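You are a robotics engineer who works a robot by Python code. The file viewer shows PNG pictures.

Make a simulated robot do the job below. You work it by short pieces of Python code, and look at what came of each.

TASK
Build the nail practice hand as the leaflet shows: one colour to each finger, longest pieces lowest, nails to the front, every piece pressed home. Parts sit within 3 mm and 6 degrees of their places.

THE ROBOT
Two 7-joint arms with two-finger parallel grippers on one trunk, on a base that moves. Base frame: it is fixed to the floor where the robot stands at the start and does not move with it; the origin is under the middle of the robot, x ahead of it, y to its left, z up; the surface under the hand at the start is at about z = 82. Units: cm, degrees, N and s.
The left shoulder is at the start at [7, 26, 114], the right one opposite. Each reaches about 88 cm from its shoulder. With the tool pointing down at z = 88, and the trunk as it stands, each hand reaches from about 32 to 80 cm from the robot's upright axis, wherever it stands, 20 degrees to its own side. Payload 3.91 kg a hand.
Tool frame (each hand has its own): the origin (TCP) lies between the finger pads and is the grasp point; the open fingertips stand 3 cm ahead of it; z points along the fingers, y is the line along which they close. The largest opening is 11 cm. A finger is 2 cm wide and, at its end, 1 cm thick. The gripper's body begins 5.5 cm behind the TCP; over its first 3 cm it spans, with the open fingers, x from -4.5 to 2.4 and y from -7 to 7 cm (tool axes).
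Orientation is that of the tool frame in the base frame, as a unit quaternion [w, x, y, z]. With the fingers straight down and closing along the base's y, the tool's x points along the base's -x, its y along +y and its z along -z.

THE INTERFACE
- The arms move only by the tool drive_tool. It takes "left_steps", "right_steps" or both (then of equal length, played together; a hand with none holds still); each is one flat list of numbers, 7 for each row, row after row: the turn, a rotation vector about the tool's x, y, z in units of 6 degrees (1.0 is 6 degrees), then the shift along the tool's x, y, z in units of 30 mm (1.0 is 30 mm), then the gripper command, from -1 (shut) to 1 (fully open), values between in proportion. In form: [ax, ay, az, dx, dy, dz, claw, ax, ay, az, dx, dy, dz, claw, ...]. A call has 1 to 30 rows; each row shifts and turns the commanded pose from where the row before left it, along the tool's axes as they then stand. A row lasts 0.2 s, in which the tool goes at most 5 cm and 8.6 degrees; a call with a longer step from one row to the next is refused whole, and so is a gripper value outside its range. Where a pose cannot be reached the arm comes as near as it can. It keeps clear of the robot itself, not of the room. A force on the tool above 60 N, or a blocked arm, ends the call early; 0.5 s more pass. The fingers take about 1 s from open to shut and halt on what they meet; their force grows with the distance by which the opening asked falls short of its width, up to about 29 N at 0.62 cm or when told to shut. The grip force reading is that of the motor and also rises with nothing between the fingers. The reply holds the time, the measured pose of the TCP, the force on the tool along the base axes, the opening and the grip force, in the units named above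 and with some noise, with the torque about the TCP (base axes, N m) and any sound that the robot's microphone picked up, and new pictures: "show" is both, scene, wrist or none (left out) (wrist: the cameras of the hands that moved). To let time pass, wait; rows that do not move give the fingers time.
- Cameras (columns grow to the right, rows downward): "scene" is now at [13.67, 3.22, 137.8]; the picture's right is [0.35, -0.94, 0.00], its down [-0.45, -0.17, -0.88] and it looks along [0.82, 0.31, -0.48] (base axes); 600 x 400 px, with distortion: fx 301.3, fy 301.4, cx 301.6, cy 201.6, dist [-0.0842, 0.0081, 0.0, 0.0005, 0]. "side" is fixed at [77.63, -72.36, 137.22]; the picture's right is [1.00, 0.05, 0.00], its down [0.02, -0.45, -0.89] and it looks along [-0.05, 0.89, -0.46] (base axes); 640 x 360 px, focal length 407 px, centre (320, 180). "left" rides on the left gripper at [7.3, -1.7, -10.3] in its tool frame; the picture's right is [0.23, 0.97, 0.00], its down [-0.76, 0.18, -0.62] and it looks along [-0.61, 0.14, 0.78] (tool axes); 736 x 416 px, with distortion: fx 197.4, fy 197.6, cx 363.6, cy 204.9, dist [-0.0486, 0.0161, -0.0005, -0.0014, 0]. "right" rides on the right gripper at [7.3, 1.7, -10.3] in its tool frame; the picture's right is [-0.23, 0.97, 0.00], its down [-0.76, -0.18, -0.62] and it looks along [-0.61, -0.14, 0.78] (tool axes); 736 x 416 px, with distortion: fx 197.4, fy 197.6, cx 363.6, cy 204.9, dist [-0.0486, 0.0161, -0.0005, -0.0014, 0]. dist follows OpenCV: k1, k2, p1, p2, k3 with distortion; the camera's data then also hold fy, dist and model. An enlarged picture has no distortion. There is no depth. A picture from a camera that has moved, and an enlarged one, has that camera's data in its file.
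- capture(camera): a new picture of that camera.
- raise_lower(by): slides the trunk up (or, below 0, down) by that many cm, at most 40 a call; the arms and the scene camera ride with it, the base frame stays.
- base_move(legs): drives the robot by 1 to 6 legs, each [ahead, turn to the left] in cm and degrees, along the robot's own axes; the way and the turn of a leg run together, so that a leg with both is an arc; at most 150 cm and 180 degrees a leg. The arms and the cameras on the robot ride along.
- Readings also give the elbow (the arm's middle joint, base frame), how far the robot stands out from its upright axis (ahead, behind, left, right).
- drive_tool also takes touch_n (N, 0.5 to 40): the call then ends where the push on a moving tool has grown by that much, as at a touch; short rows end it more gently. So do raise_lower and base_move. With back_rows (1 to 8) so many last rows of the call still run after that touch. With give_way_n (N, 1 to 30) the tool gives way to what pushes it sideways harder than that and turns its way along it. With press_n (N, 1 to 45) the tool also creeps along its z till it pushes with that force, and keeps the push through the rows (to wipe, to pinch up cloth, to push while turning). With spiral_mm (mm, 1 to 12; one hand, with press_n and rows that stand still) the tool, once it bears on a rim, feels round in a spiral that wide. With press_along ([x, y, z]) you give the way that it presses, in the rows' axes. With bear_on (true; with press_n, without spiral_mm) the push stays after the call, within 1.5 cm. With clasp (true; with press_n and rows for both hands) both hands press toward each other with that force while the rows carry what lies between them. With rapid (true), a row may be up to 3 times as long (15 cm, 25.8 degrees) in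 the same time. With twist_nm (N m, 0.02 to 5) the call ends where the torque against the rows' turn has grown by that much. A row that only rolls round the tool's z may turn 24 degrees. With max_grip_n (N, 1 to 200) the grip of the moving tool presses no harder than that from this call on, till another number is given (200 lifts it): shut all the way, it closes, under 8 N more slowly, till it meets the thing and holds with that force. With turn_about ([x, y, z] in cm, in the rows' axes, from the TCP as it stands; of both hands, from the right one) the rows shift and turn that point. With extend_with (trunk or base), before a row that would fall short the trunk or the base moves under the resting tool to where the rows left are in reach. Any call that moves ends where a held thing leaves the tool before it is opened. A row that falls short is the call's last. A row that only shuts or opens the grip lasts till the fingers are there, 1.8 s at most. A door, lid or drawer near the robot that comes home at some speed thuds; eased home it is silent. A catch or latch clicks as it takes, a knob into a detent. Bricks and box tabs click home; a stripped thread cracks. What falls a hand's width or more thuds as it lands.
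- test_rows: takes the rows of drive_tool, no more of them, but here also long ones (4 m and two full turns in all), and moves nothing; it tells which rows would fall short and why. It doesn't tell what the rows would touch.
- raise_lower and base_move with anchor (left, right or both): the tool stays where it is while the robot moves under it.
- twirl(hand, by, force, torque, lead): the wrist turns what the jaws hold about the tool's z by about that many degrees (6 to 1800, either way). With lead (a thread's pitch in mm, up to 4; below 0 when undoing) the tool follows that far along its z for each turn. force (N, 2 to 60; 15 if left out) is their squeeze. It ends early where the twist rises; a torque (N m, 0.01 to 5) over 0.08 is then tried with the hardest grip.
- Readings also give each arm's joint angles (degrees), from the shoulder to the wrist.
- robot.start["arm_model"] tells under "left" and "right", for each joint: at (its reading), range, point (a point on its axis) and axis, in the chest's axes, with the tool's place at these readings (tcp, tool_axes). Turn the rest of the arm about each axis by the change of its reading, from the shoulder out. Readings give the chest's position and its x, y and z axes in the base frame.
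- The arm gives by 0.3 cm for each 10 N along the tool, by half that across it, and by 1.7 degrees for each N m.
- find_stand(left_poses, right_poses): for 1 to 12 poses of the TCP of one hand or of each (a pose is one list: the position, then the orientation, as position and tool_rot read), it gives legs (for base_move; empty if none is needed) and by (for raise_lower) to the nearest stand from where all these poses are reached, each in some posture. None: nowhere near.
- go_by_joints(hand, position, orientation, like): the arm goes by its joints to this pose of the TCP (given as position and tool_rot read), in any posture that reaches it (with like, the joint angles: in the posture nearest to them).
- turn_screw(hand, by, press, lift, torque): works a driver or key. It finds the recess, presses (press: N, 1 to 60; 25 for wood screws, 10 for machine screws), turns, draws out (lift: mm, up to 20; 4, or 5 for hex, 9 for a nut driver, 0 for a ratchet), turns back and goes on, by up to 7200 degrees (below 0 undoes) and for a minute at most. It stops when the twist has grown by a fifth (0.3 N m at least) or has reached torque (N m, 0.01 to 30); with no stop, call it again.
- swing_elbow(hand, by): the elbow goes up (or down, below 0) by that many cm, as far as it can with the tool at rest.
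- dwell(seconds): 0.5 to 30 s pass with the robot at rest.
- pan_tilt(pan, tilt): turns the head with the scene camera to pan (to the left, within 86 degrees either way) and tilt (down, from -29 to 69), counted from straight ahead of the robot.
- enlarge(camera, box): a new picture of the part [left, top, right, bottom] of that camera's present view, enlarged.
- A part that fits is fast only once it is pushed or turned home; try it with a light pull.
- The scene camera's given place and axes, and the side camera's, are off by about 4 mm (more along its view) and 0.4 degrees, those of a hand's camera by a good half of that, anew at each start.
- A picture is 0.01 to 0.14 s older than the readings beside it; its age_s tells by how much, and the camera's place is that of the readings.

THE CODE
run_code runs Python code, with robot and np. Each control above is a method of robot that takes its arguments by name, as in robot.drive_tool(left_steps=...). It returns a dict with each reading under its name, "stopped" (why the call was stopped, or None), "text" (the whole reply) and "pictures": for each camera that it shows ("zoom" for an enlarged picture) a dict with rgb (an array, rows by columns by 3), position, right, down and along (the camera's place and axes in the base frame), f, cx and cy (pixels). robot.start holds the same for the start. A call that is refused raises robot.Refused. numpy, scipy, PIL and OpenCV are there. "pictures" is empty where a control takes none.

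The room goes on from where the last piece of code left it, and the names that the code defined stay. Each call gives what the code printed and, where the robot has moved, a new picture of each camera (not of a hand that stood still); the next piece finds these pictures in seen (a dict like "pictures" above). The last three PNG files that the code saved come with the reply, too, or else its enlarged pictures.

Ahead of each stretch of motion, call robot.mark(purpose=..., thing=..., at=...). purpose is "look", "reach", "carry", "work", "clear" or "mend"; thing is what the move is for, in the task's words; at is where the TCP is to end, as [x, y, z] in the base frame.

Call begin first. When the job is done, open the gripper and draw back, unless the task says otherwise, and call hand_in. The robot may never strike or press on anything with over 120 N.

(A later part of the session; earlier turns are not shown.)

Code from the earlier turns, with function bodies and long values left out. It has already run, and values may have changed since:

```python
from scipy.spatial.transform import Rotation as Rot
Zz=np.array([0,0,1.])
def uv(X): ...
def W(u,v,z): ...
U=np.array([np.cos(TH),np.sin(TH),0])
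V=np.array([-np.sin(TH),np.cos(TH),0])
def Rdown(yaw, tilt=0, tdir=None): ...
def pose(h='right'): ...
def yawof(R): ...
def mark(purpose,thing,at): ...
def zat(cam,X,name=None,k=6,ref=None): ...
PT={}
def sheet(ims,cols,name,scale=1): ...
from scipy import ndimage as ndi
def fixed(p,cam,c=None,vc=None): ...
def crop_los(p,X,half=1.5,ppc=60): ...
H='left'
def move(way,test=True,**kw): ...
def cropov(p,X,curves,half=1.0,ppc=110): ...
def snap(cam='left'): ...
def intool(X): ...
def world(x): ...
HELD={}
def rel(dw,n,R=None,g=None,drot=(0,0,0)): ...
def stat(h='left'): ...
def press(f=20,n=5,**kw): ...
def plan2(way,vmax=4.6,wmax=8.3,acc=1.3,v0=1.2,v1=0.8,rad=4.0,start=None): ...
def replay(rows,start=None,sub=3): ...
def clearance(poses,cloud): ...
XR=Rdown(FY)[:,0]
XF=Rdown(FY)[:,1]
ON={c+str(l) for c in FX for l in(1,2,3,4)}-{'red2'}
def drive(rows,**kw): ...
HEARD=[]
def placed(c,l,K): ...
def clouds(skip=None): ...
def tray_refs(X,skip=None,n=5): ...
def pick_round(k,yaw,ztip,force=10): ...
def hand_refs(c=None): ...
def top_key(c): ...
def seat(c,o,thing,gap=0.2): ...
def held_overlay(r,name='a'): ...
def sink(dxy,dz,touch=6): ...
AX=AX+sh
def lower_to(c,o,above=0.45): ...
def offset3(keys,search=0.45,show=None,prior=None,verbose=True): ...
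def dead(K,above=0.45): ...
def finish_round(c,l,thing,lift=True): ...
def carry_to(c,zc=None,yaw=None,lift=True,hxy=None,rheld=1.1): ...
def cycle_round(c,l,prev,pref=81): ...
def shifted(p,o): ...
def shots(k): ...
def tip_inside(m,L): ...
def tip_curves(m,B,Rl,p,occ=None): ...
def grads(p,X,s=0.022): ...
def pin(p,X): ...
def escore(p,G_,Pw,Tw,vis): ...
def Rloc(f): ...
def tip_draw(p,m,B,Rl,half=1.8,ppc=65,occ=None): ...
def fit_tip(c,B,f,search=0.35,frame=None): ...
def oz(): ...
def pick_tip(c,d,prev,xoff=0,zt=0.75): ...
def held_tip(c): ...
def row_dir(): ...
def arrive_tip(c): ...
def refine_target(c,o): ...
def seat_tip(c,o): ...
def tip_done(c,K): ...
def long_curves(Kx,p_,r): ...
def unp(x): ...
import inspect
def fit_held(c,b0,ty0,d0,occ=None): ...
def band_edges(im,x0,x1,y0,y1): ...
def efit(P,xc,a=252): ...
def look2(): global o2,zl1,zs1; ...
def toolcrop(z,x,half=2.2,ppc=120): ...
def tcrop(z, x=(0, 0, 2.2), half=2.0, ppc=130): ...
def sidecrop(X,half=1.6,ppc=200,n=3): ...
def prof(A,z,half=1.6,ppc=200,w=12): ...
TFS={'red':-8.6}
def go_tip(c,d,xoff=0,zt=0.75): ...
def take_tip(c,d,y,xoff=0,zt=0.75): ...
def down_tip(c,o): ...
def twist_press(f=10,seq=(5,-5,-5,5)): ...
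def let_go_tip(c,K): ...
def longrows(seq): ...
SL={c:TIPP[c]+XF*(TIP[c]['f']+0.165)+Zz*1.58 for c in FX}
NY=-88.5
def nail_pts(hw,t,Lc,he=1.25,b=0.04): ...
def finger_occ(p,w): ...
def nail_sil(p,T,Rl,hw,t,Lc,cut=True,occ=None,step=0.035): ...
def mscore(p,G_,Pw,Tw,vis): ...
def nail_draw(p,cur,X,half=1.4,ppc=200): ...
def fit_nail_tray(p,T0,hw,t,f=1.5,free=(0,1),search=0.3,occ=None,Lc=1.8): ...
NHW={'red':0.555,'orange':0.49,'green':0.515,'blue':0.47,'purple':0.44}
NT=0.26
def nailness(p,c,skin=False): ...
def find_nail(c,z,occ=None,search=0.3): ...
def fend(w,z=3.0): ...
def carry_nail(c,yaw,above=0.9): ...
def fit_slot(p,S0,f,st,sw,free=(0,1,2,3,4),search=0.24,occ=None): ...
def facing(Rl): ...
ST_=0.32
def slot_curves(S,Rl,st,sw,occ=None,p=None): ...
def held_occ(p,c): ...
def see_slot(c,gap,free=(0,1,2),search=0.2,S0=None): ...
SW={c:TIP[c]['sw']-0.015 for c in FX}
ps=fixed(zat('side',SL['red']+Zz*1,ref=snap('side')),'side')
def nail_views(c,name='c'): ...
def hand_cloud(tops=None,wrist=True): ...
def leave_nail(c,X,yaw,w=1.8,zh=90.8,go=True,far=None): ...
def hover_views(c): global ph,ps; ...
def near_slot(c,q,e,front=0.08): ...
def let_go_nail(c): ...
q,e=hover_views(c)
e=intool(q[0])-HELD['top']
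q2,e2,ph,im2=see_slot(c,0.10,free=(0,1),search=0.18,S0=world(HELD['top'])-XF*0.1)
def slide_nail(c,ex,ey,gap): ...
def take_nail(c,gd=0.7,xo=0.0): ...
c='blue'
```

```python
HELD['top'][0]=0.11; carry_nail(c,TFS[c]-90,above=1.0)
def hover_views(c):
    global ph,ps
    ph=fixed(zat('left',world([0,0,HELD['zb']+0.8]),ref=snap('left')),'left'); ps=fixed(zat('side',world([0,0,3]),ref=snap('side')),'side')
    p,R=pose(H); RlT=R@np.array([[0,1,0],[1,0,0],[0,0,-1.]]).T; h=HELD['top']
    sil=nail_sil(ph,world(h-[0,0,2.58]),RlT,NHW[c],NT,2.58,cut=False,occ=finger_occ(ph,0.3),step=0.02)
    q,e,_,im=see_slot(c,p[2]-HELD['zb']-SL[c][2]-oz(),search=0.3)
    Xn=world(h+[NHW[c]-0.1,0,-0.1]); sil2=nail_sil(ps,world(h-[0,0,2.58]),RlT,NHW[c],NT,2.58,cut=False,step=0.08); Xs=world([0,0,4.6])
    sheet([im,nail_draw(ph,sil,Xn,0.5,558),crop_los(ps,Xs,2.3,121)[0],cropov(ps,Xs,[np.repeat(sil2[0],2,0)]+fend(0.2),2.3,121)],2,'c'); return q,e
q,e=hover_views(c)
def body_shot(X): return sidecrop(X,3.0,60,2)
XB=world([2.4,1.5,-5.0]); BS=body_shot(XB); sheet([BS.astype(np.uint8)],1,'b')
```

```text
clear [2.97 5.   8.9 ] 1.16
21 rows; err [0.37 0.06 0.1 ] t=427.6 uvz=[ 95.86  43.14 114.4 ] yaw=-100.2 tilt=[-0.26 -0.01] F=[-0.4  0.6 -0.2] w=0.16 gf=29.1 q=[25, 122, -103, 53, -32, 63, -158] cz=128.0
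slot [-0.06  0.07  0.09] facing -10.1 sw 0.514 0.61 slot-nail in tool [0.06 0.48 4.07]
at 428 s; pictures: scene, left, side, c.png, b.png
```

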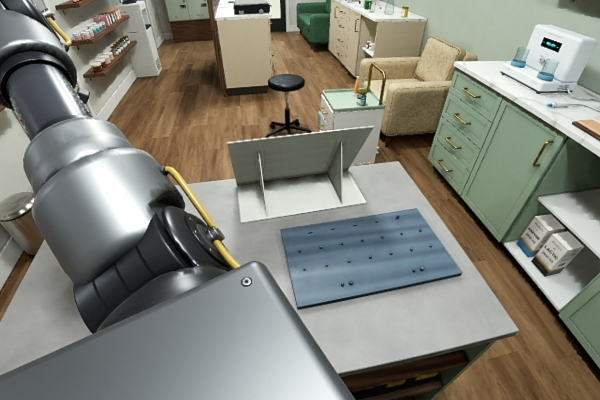

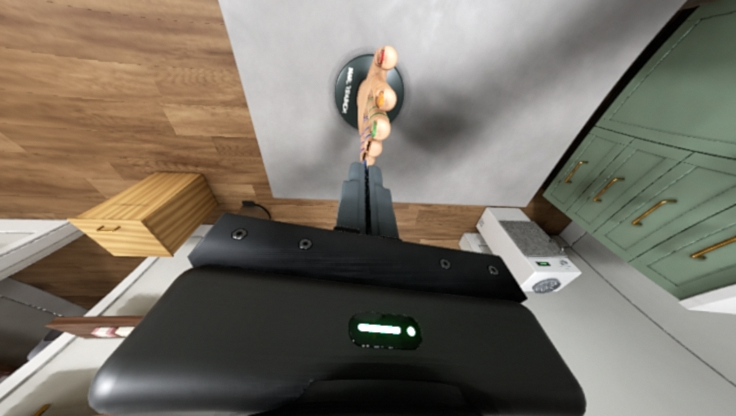

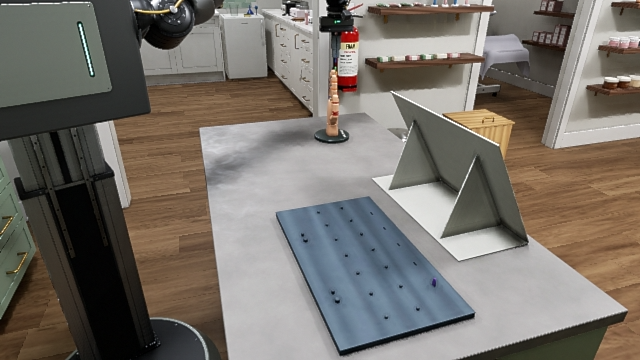

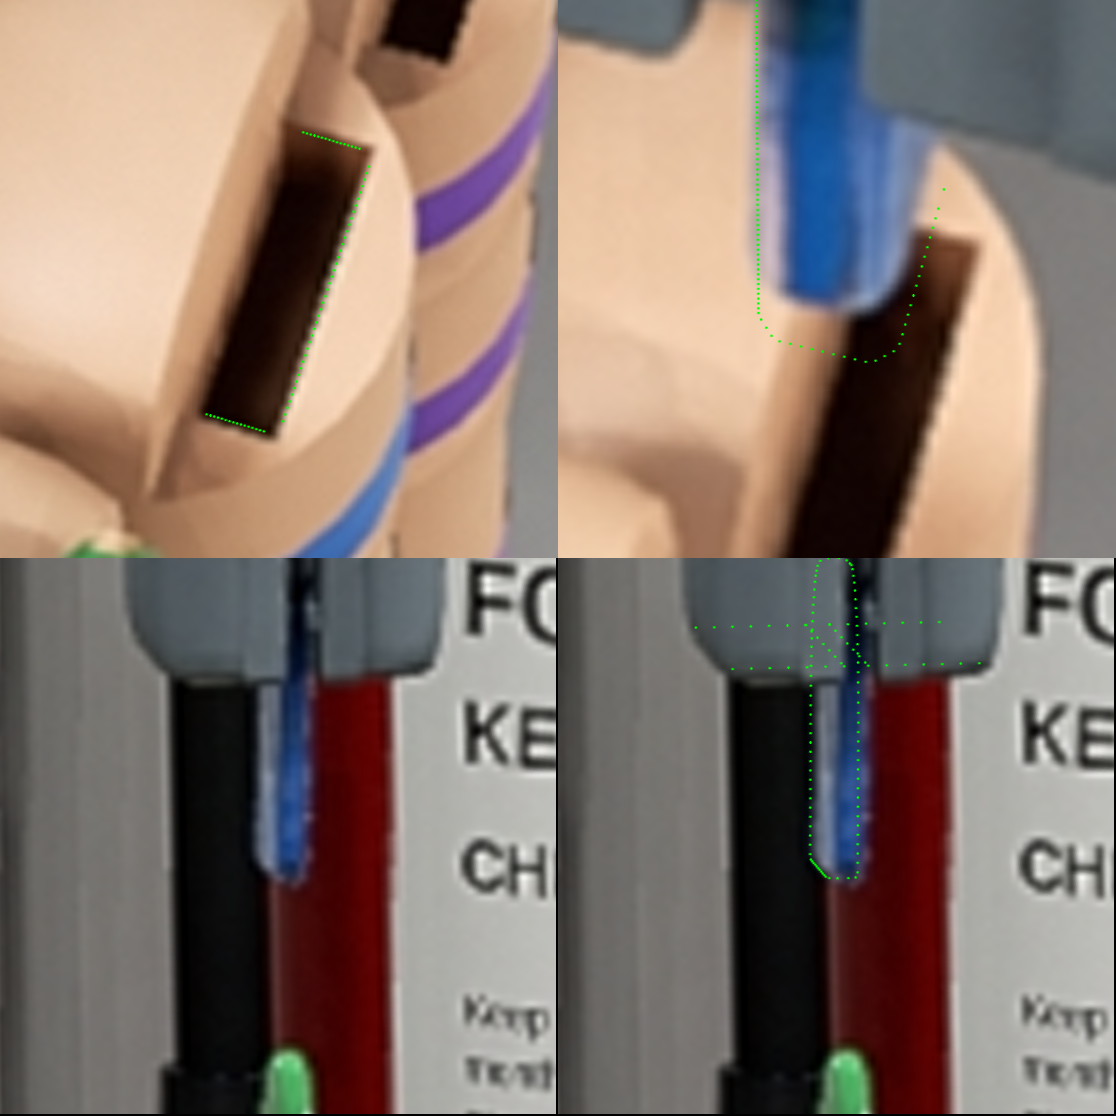

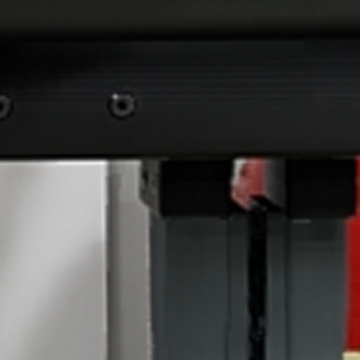

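```python
def near_slot2(c,q,e,front=0.12,gap=0.5):
    p,R=pose(H); dy=float(np.clip(facing(q[1])-(yawof(R)+90),-1.5,1.5)); dz=e[2]-gap; TFS[c]=facing(q[1])
    XB=world([2.4,1.5,-5.0]); B0=body_shot(XB)
    d=R@np.r_[e[:2],0]+XF*front+(R[:,2]*e[2])*np.array([1,1,0]); fr=[0.12,0.3,0.33,0.18,0.07]; rows=[]
    for i,f in enumerate(fr): rows+=rel((d if i==0 else 0*d)-Zz*dz*f,1,R,drot=Zz*dy*(i==0))
    drive(rows); stat(H); B1=body_shot(XB+d-Zz*dz)
    def edge(B): g=ndi.gaussian_filter1d(B[:,10:90].mean((1,2)),2,order=1); i=110+np.argmax(np.abs(g[110:220])); a,b,c_=np.abs(g[i-1:i+2]); return i+0.5*(a-c_)/(a-2*b+c_)
    ex=(edge(B1)-edge(B0))/60/0.985; g=gap-ex; print('extra descent',round(ex,3),'gap',round(g,2),'by reading',round(e[2]-(p[2]-pose(H)[0][2]),2))
    q2,e2,ph,im2=see_slot(c,g,free=(0,1),search=0.2,S0=world(HELD['top'])-XF*front)
    sheet([im2,B0.astype(np.uint8),B1.astype(np.uint8)],3,'c'); return e2,g
HELD.update(zb=4.79,top=np.array([0.077,0.045,4.79])); e=np.array([0.113,0.464,4.07])
e2,g=near_slot2(c,q,e)
```

```text
t=429.0 uvz=[ 95.51  43.08 110.76] yaw=-100.2 tilt=[-0.31  0.09] F=[-0.5  0.3 -0.7] w=0.16 gf=29.2 q=[28, 120, -107, 56, -27, 58, -154] cz=127.89
extra descent 0.049 gap 0.45 by reading 0.43
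slot [-0.06 -0.03  0.12] facing -10.1 sw 0.514 0.65 slot-nail in tool [0.09 0.14 0.45]
at 429 s; pictures: scene, left, side, c.png
```

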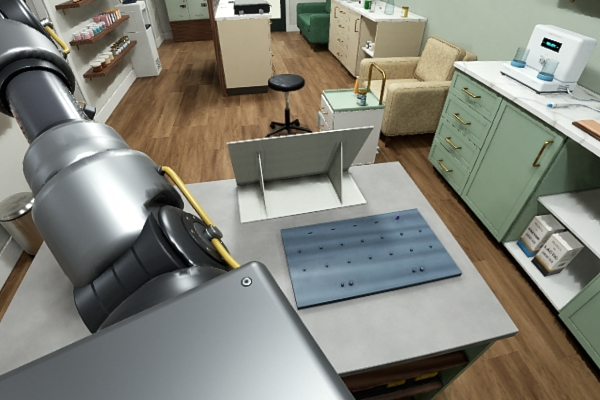

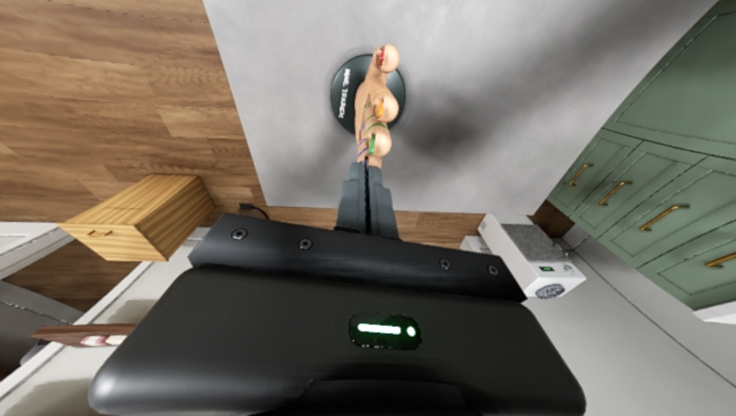

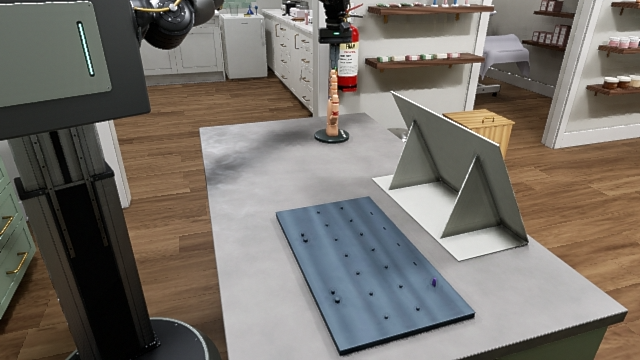

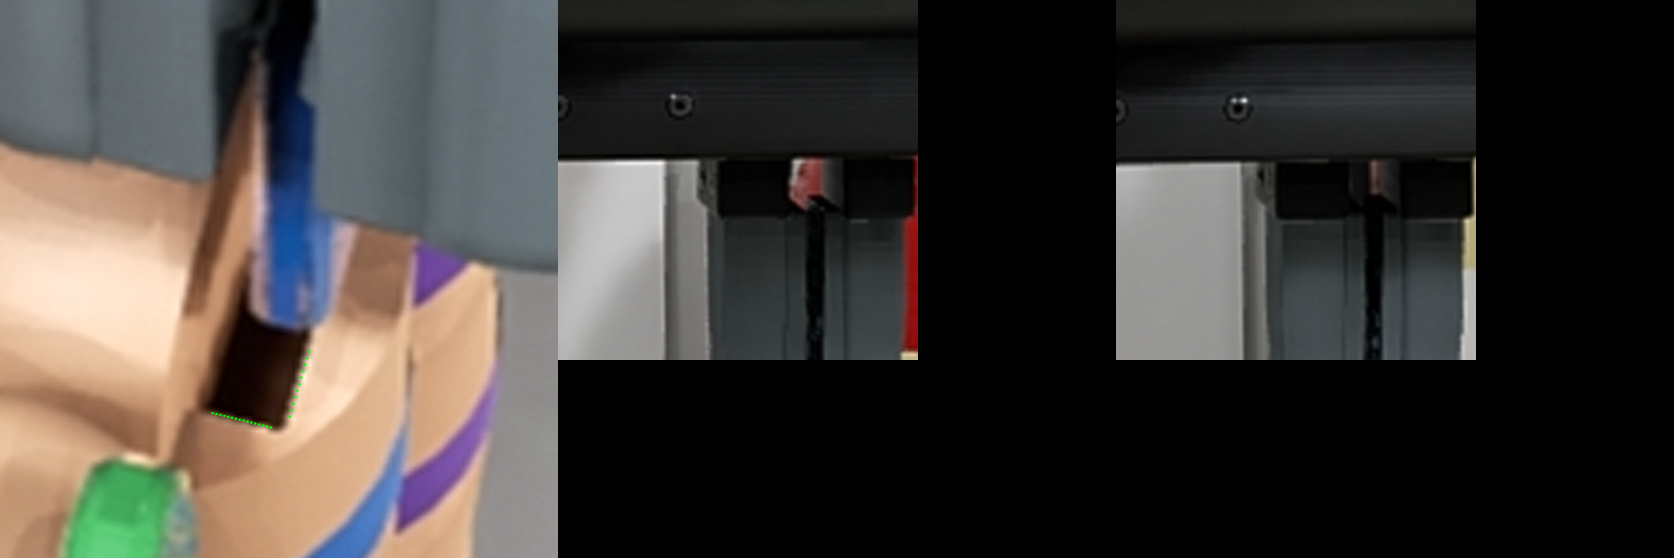

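```python
ok=slide_nail(c,0.08,0.17,0.45)
```

```text
>> ['heard: snap']
t=430.2 uvz=[ 95.38  43.03 109.63] yaw=-100.2 tilt=[-0.16  0.04] F=[ 0.3  0.3 -0.4] w=0.16 gf=29.1 q=[29, 120, -107, 58, -27, 57, -153] cz=127.89
moved [-0.13 -0.05 -1.13] [(430.2, 'heard: snap')]
at 430 s; pictures: scene, left, side, c.png
```

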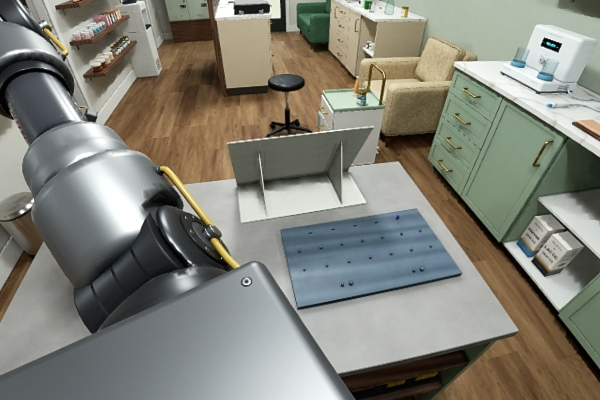

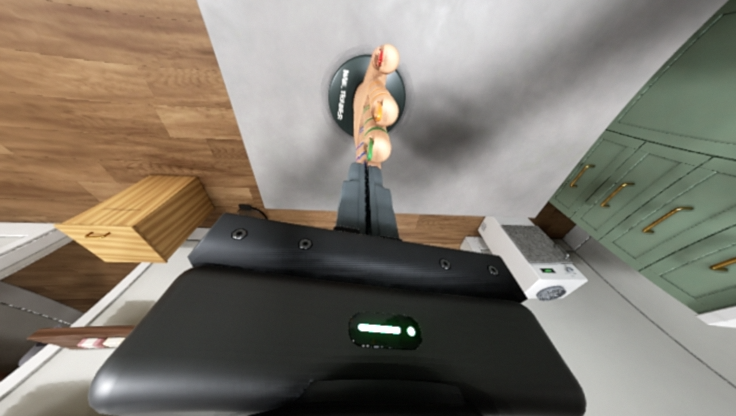

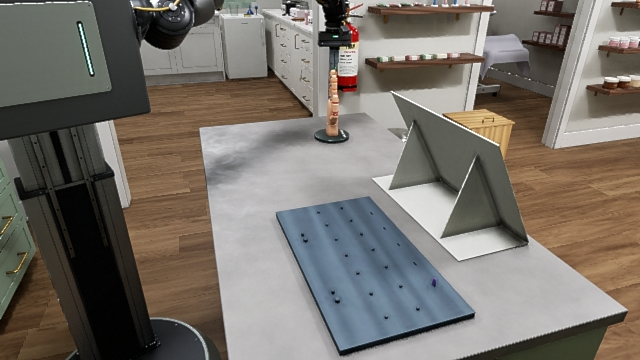

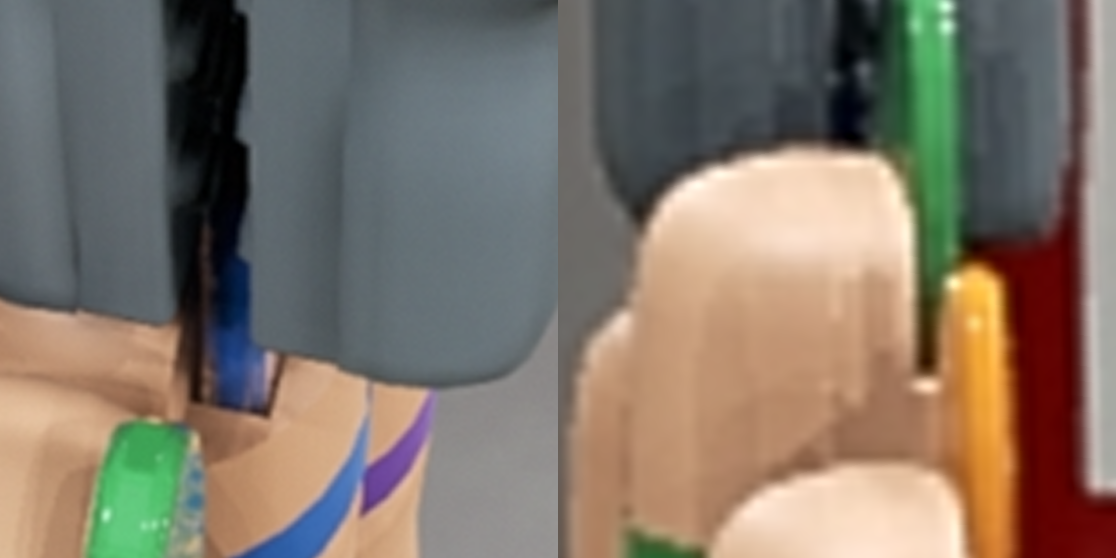

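```python
let_go_nail('blue'); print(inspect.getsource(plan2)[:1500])
def longR(seq):
    p,R=pose(H); rows=[]
    for X,R1 in seq:
        rows+=[float(a) for a in np.degrees(Rot.from_matrix(R.T@R1).as_rotvec())/6]+[float(a) for a in R.T@(X-p)/3]+[0.]; p,R=X,R1
    return robot.test_rows(left_steps=rows)['text']
p,R=pose(H); TP=np.r_[86.85*U[:2]-42.9*V[:2],85.08]
for tl in (0,6,9,12,15,18):
    Rp=Rdown(NY,tl,NY); Rq=Rdown(-100.3,tl,-100.3); g=TP-Zz*0.6-Rp[:,2]*3; gs=SL['purple']+Zz*1.45-Rq[:,2]*3
    seq=[(p+Zz*2.5,R),(p+Zz*2.5-XR*10,R),(W(84,10,97),Rdown(-95,tl/3,-95)),(W(84,-6,94),Rdown(-92,tl/2,-92)),(W(85,-22,93),Rdown(-90,tl*.8,-90)),(g+Zz*3.4,Rp),(g,Rp),(g-V*1.0+U*0.7-Zz*0.4,Rp),(g+Zz*4,Rp),(W(84,-15,94),Rp),(W(84,4,95),Rp),(np.r_[(AX-XR*13)[:2],115],Rq),(np.r_[gs[:2],114.5],Rq),(gs,Rq)]
    print(tl,longR(seq)[:420])
```

```text
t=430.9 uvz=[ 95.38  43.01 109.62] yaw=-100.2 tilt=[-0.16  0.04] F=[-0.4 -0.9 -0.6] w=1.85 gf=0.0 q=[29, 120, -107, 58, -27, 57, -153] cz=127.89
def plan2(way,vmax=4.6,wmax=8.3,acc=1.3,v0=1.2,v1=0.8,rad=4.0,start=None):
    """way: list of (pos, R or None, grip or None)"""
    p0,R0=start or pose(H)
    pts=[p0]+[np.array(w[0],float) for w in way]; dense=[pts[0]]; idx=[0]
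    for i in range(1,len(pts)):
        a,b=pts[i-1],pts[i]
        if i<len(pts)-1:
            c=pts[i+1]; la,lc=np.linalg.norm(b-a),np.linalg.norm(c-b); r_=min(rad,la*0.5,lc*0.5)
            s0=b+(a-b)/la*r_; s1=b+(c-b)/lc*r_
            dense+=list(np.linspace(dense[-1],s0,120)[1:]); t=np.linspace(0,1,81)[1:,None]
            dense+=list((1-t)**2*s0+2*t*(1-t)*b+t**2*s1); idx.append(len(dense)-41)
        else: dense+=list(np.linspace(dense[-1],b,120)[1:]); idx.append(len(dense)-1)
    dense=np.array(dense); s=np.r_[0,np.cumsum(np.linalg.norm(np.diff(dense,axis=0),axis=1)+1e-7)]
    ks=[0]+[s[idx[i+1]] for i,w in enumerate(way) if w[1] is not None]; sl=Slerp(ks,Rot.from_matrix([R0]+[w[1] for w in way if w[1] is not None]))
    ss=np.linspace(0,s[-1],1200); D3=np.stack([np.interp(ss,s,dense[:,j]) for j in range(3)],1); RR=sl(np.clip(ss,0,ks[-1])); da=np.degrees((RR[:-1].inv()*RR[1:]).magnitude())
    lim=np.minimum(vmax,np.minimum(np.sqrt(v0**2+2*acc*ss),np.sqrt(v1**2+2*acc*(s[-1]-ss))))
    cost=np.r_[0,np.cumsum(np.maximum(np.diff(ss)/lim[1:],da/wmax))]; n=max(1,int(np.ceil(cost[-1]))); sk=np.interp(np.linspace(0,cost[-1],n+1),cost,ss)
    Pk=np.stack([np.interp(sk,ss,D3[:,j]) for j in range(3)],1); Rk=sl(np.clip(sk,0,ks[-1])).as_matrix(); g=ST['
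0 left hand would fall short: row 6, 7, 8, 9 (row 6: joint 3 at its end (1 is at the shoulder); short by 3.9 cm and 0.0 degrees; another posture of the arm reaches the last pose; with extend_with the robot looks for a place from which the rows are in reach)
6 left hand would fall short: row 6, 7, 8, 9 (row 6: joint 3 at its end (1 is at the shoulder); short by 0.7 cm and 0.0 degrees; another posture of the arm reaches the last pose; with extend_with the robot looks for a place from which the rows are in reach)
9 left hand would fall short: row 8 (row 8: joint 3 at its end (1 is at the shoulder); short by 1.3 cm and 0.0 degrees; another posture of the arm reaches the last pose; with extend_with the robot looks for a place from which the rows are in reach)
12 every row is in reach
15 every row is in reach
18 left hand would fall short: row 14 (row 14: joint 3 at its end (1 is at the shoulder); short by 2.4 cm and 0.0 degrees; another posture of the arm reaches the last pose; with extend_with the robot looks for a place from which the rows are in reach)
at 431 s; pictures: scene, left, side
```

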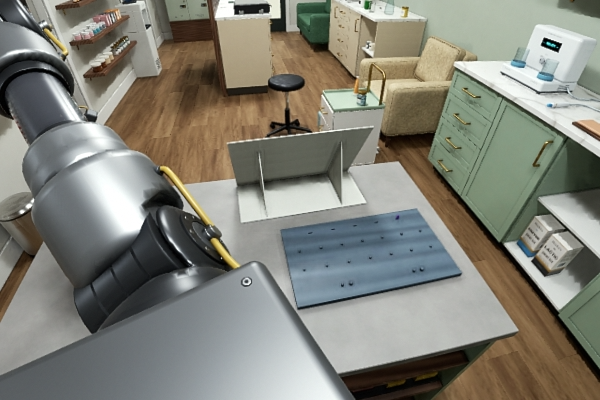

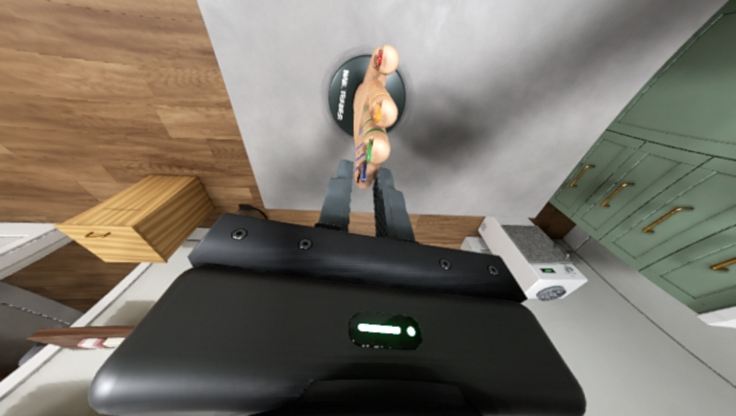

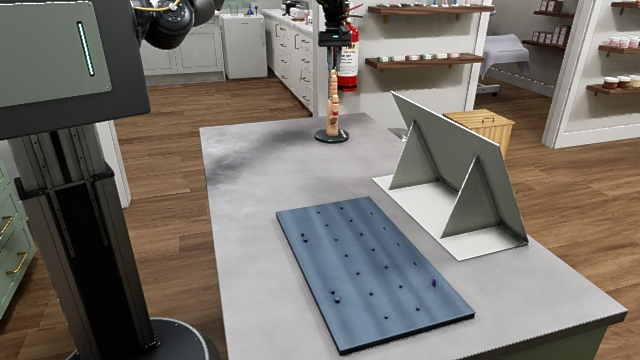

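```python
c='purple'; TL=12; RT=lambda y,f=1: Rdown(y,TL*f,y); tg=np.array([0.45,0,2.4])
def run2(way,tail=None,rad=8,need=0.35,held=False,go=True,v1=0.8):
    rows=plan2(way,rad=rad,v1=v1); ps_=replay(rows,sub=5); cl=clouds(); C=clearance(ps_,cl); extra=[]
    if tail is not None: extra=[0,0,0]+[float(a) for a in way[-1][1].T@(tail-way[-1][0])/3]+[rows[-1]]
    t=robot.test_rows(left_steps=rows[:203]+extra)['text']; hb=9
    if held: hb=min(np.linalg.norm(cl-(q+Rq@HELD['top']),axis=1).min() for q,Rq,_ in ps_[8:])-0.5
    print(len(rows)//7,'rows',t[:100],C.min(0),round(float(hb),2)); ok='every' in t and C.min()>min(need,C[0].min()-0.03) and hb>0.3 and len(rows)<=210
    if ok and go: drive(rows); print('err',uv(pose(H)[0]-way[-1][0]),end=' '); stat(H)
    return ok
p,R=pose(H); g=TP-RT(NY)@tg; up=np.r_[p[:2],SL['green'][2]+2.1+3.7]
way=[(up,R,None),(up+XR*(-9.5-(p-AX)@XR),R,None),(W(84,10,98),None,None),(W(85,-6,93.5),None,None),(g+Zz*3.4,RT(NY),None)]
mark('reach','purple nail',g); assert run2(way,tail=g-Zz*0.2)
T,s,im1=find_nail(c,oz(),search=0.45); print('nail',uv(T-TP),round(s,2)); sheet([im1],1,'a')
```

```text
23 rows every row is in reach [ 0.44  6.93 10.23] 9.0
err [0.14 0.15 0.18] t=436.1 uvz=[ 86.96 -41.81  90.91] yaw=-88.7 tilt=[  0.26 -12.13] F=[0.  0.4 0. ] w=1.85 gf=0.0 q=[82, 25, -121, 18, -56, 33, -102] cz=127.9
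nail [ 0.01  0.22 -0.01] 0.49
at 436 s; pictures: scene, left, side, a.png
```

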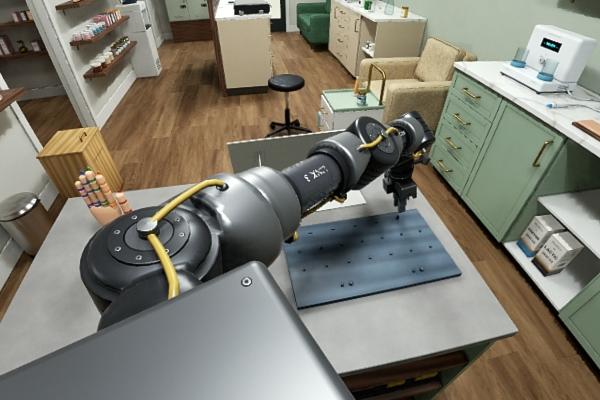

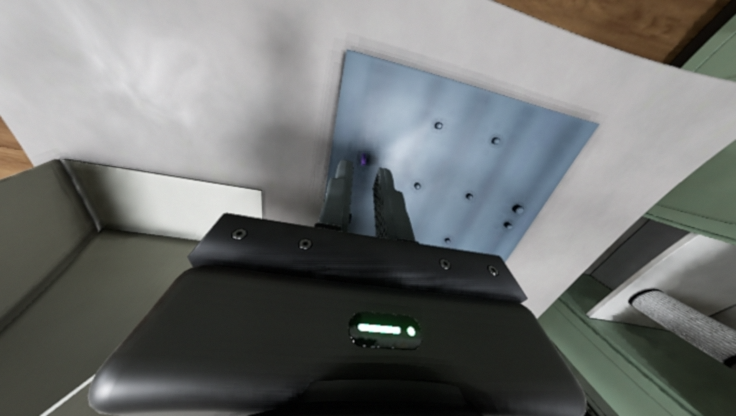

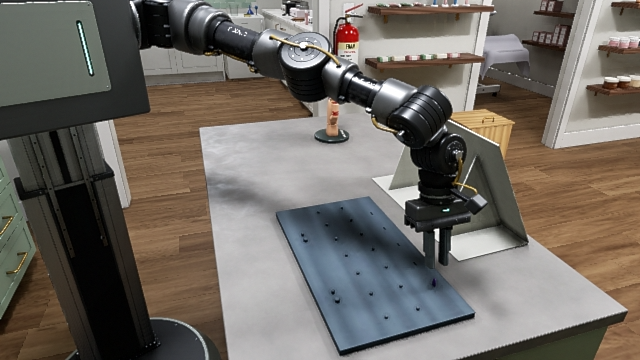

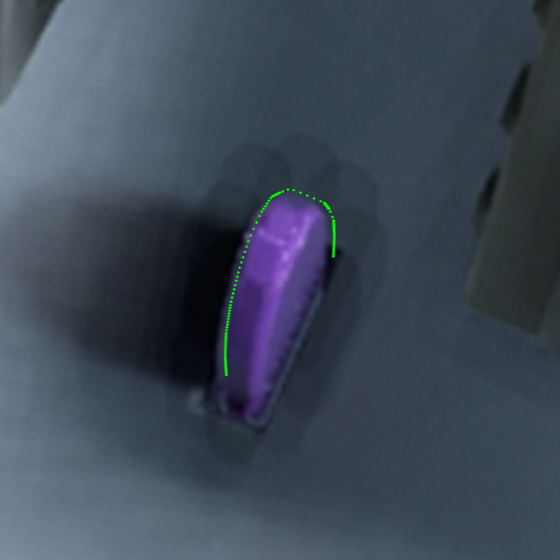

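```python
g=T-RT(NY)@tg; assert run2([(g,RT(NY),None)],v1=0.5)
T2,s,im2=find_nail(c,oz(),occ=finger_occ(snap('left')['left'],1.76),search=0.45); t=intool(T2); print('nail in tool',t,round(s,2)); sheet([im2],1,'a')
assert s>0.3 and abs(t[1])<0.25 and abs(t[0]-0.45)<0.22 and abs(t[2]-2.4)<0.25
drive([0,0,0,0,float(t[1]-0.02)/3 if abs(t[1])>0.06 else 0,0,-1.],max_grip_n=25); stat(H); ON.discard(c+'4')
R=pose(H)[1]; upt=R.T@Zz; TLg=np.degrees(np.arctan2(upt[0],-upt[2])); print('lean',TLg)
RN=np.array([[0,1,0],[np.cos(np.radians(TLg)),0,np.sin(np.radians(TLg))],[np.sin(np.radians(TLg)),0,-np.cos(np.radians(TLg))]]).T
bt=np.array([t[0],0.035,t[2]])-RN[:,2]*2.58; HELD.update(top=bt,zb=bt[2]); print(bt)
```

```text
3 rows every row is in reach [ 0.81  7.01 11.97] 9.0
err [ 0.05 -0.1  -0.02] t=437.4 uvz=[ 86.89 -41.84  87.3 ] yaw=-88.2 tilt=[  0.59 -11.53] F=[-0.1 -0.2  0.2] w=1.85 gf=0.1 q=[78, 22, -131, 16, -46, 40, -93] cz=127.89
nail in tool [ 0.46 -0.03  2.3 ] 0.39
t=439.3 uvz=[ 86.78 -41.76  87.38] yaw=-88.0 tilt=[  0.6  -11.52] F=[-0.4 -0.7  0.6] w=0.16 gf=29.0 q=[78, 23, -131, 16, -47, 40, -93] cz=127.89
lean 11.61651555268127
[-0.06  0.04  4.83]
at 439 s; pictures: scene, left, side, a.png
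```

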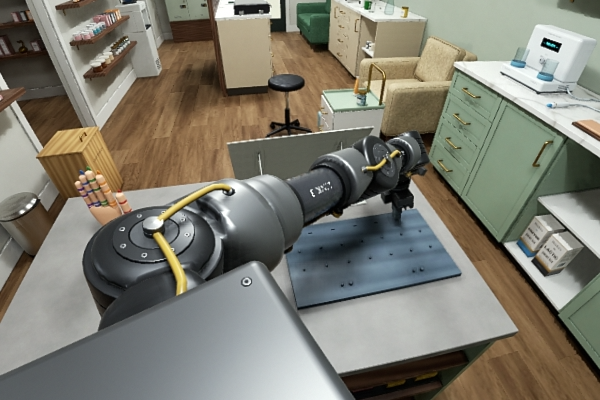

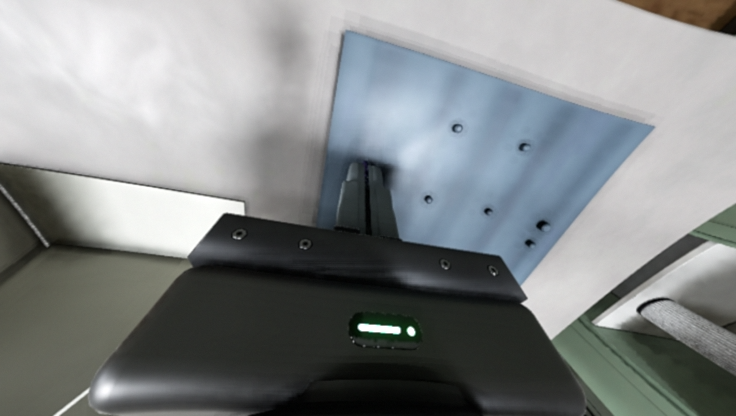

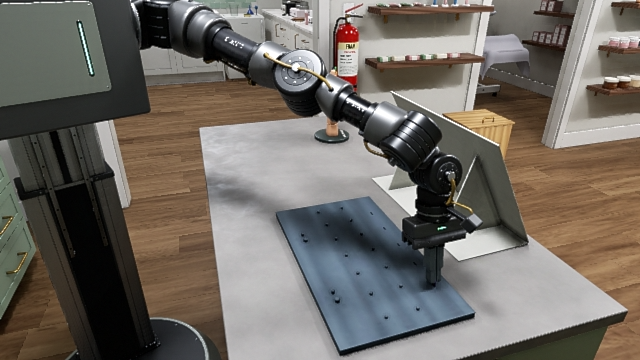

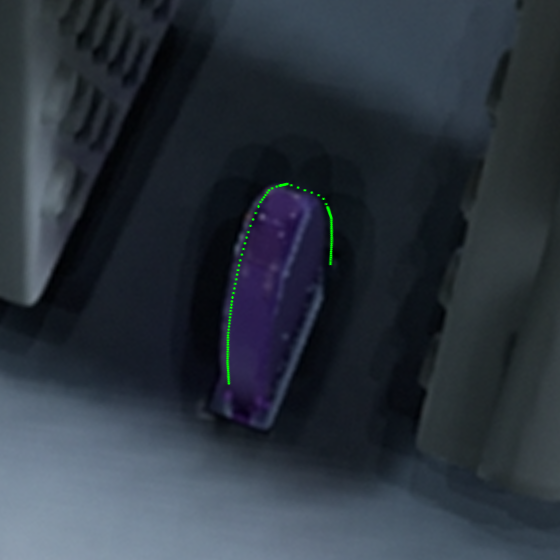

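```python
p,R=pose(H); Rq=Rdown(TFS[c]-90,TLg,TFS[c]-90); b_t=Rq@HELD['top']; hi=SL['green'][2]+2.1+1.1
tgt=np.r_[(SL[c]+XF*0.05)[:2],hi]-b_t
way=[(p+Zz*5,R,None),(W(85,-15,93.5),None,None),(W(84,4,95),None,None),(np.r_[(AX-XR*13)[:2],tgt[2]+0.6],Rq,None),(tgt,Rq,None),(tgt-Zz*3.2,Rq,None)]
seatp=SL[c]-Zz*0.55-b_t; mark('carry','purple nail',seatp); assert run2(way,tail=seatp-Zz*0.2,rad=6,held=True)
def held_occ(p,c):
    fo=finger_occ(p,0.1); tp=p['tcp']; Rw=tp[1]@RN; B=tp[0]+tp[1]@HELD['top']; cam=Rw.T@(p['position']-B)
    def occ(Pw):
        X=(Pw-B)@Rw; d=cam-X; d/=np.linalg.norm(d,axis=1)[:,None]; S=X[:,None]+d[:,None]*np.linspace(0.0,6,140)[None,:,None]
        return fo(Pw)|((np.abs(S[...,1])<NHW[c]+0.03)&(np.abs(S[...,0])<NT/2+0.03)&(S[...,2]>-0.03)&(S[...,2]<2.3)).any(1)
    return occ
def see_slotT(c,gap,free=(0,1,2),search=0.3,S0=None):
    B=world(HELD['top']); ph=fixed(zat('left',B-Zz*gap/2,ref=snap('left')),'left'); S0=(SL[c] if S0 is None else S0).copy(); S0[2]=B[2]-gap; occ=held_occ(ph,c)
    q,s=fit_slot(ph,S0,TFS[c],ST_,SW[c],free=free,search=search,occ=occ); e=q[0]-B
    print('slot',uv(q[0]-SL[c]),'facing',round(facing(q[1]),1),round(s,2),'slot-nail: front %.3f row %.3f z %.2f'%(e@XF,e@XR,e[2])); return q,e,ph,nail_draw(ph,slot_curves(*q,occ=occ),q[0],0.9,310)
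p,R=pose(H); B=world(HELD['top']); q,e,ph,im=see_slotT(c,B[2]-SL[c][2]-oz()); print('oz',oz())
sil=nail_sil(ph,world(HELD['top']+RN[:,2]*2.58),R@RN,NHW[c],NT,2.58,cut=False,occ=finger_occ(ph,0.3),step=0.02); Xn=world(HELD['top']+RN[:,1]*(NHW[c]-0.1)+RN[:,2]*0.1)
ps=fixed(zat('side',world([0,0,3]),ref=snap('side')),'side'); Xs=world([0,0,3]); sil2=nail_sil(ps,world(HELD['top']+RN[:,2]*2.58),R@RN,NHW[c],NT,2.58,cut=False,step=0.08)
sheet([im,nail_draw(ph,sil,Xn,0.5,558),crop_los(ps,Xs,2.3,121)[0],cropov(ps,Xs,[np.repeat(sil2[0],2,0)]+fend(0.2),2.3,121)],2,'c')
```

```text
25 rows every row is in reach [1.49 6.14 9.64] 0.76
err [ 0.42 -0.22 -0.31] t=444.8 uvz=[ 96.33  45.84 110.72] yaw=-100.6 tilt=[ -1.89 -11.43] F=[-1.1 -0.2  0. ] w=0.16 gf=29.1 q=[49, 112, -131, 29, -14, 84, -150] cz=127.74
slot [-0.29 -0.02 -0.01] facing -12.8 0.47 slot-nail: front -0.798 row 0.093 z -2.57
oz -0.007003247671988788
at 445 s; pictures: scene, left, side, c.png
```

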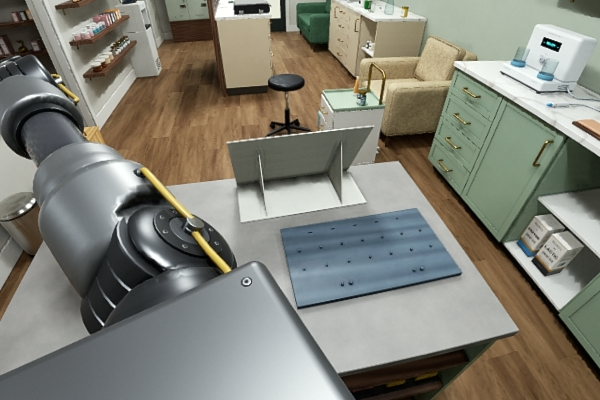

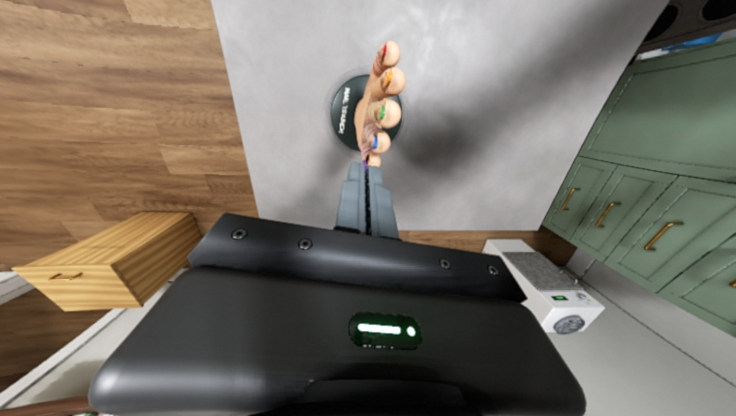

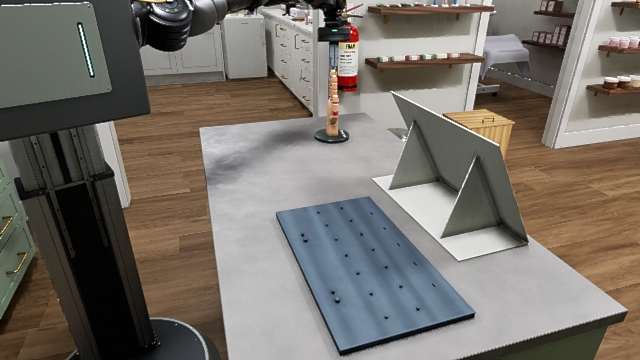

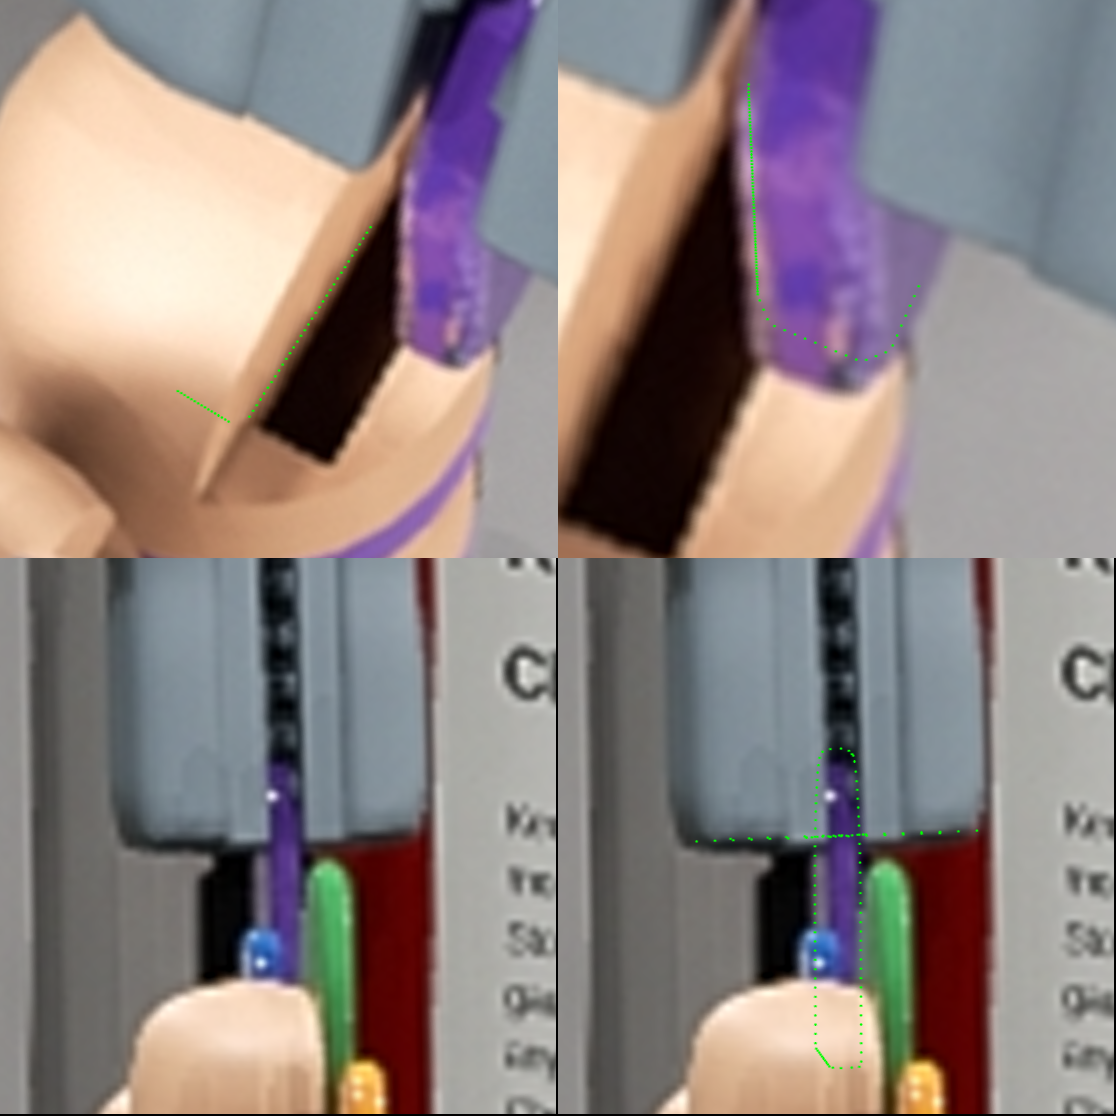

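```python
HELD['top']=np.array([HELD['top'][0],0.05,HELD['top'][2]])+RN[:,1]*0.077-RN[:,2]*0.04; HELD['zb']=HELD['top'][2]
q,e,ph,im=see_slotT(c,2.43,search=0.1,S0=SL[c]+XF*0.02)
assert abs(facing(q[1])+10)<2.5 and -0.62<e@XF<-0.4
p,R=pose(H); dy=float(np.clip(facing(q[1])-(yawof(R)+90),-1.5,1.5)); TFS[c]=facing(q[1]); dz=-e[2]-0.5
XB=world([2.4,1.5,-5.0]); B0=body_shot(XB); d=e*np.array([1,1,0])+XF*0.12; rows=[]
for i,f in enumerate([0.12,0.42,0.33,0.13]): rows+=rel((d if i==0 else 0*d)-Zz*dz*f,1,R,drot=Zz*dy*(i==0))
drive(rows,turn_about=[float(a) for a in HELD['top']]); stat(H); B1=body_shot(XB+d-Zz*dz)
def edge(B): g=ndi.gaussian_filter1d(B[:,10:90].mean((1,2)),2,order=1); i=110+np.argmax(np.abs(g[110:220])); a,b,c_=np.abs(g[i-1:i+2]); return i+0.5*(a-c_)/(a-2*b+c_)
ex=(edge(B1)-edge(B0))/60/0.985; g=0.5-ex; print('extra',ex,'gap',g,'by reading',-e[2]-(p[2]-pose(H)[0][2]))
q2,e2,ph,im2=see_slotT(c,g,free=(0,1),search=0.15,S0=world(HELD['top'])-XF*0.1)
sheet([im,im2,B0.astype(np.uint8),B1.astype(np.uint8)],2,'c')
```

```text
slot [-0.   -0.06  0.09] facing -10.4 0.66 slot-nail: front -0.493 row 0.169 z -2.43
t=446.0 uvz=[ 95.86  46.36 108.68] yaw=-100.6 tilt=[ -1.74 -11.48] F=[ 0.1 -0.  -0.7] w=0.16 gf=28.7 q=[52, 112, -133, 31, -13, 81, -150] cz=127.74
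extra -0.043030877327749115 gap 0.5430308773277491 by reading 0.3900000000000148
slot [-0.08  0.14 -0.06] facing -10.4 0.64 slot-nail: front -0.075 row -0.082 z -0.54
at 446 s; pictures: scene, left, side, c.png
```

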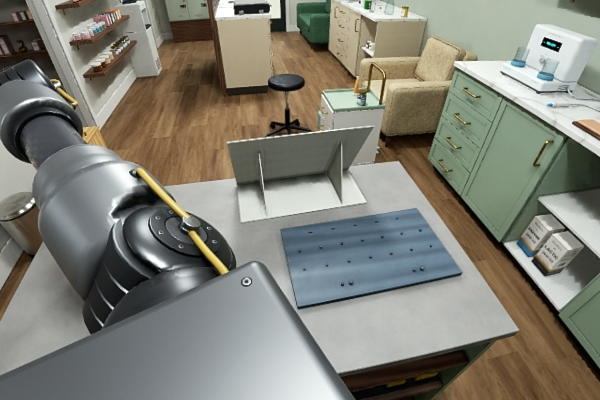

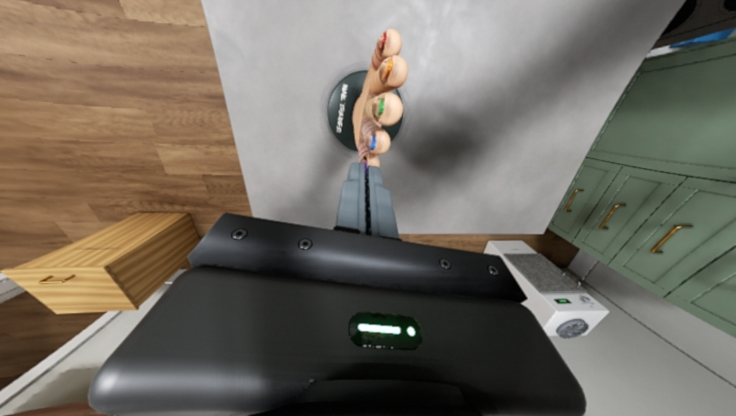

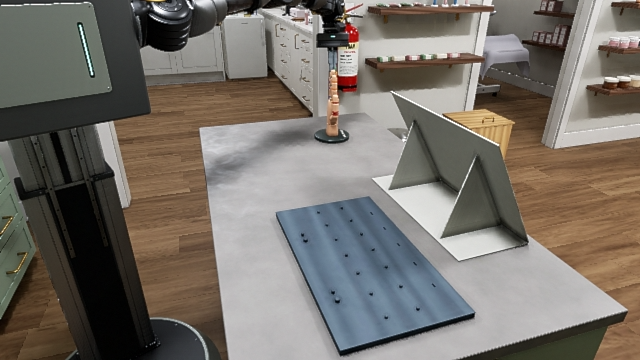

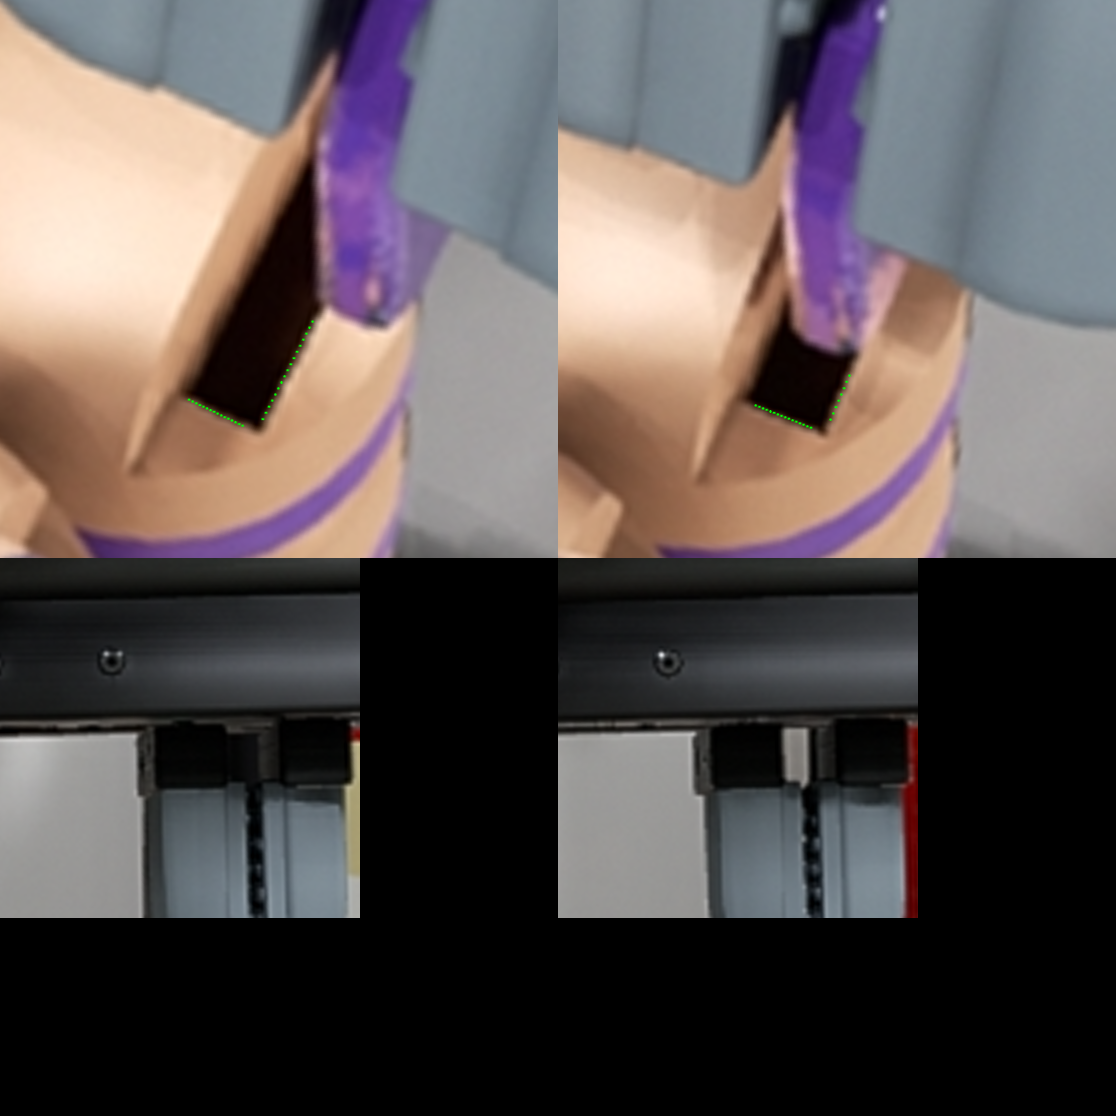

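```python
p,R=pose(H); n0=len(HEARD); dz=1.08; mark('work','purple nail',p-Zz*dz)
r=drive(rel(-XF*0.105-XR*0.08-Zz*0.1,1)+rel(-Zz*0.42,1)+rel(-Zz*0.56,1),touch_n=3); stat(H); mv=uv(pose(H)[0]-p); print('moved',mv,HEARD[n0:])
if len(HEARD)==n0 and not (r['stopped'] and -mv[2]<0.8): press(3,2,press_along=[float(a) for a in R.T@(-Zz)]); print(HEARD[n0:])
nail_views(c)
```

```text
>> ['heard: snap']
t=447.5 uvz=[ 95.85  46.25 107.75] yaw=-100.6 tilt=[ -1.74 -11.48] F=[-0.2 -0.3 -2. ] w=0.16 gf=29.3 q=[53, 112, -134, 31, -13, 80, -150] cz=127.66 STOP=stopped in row 3 (left hand): the force on the tool changed by as much as was asked; the commanded pose now lies on the row's line, as far along as the tool got
moved [-0.02 -0.11 -0.93] [(447.5, 'heard: snap')]
at 447 s; pictures: scene, left, side, c.png
```

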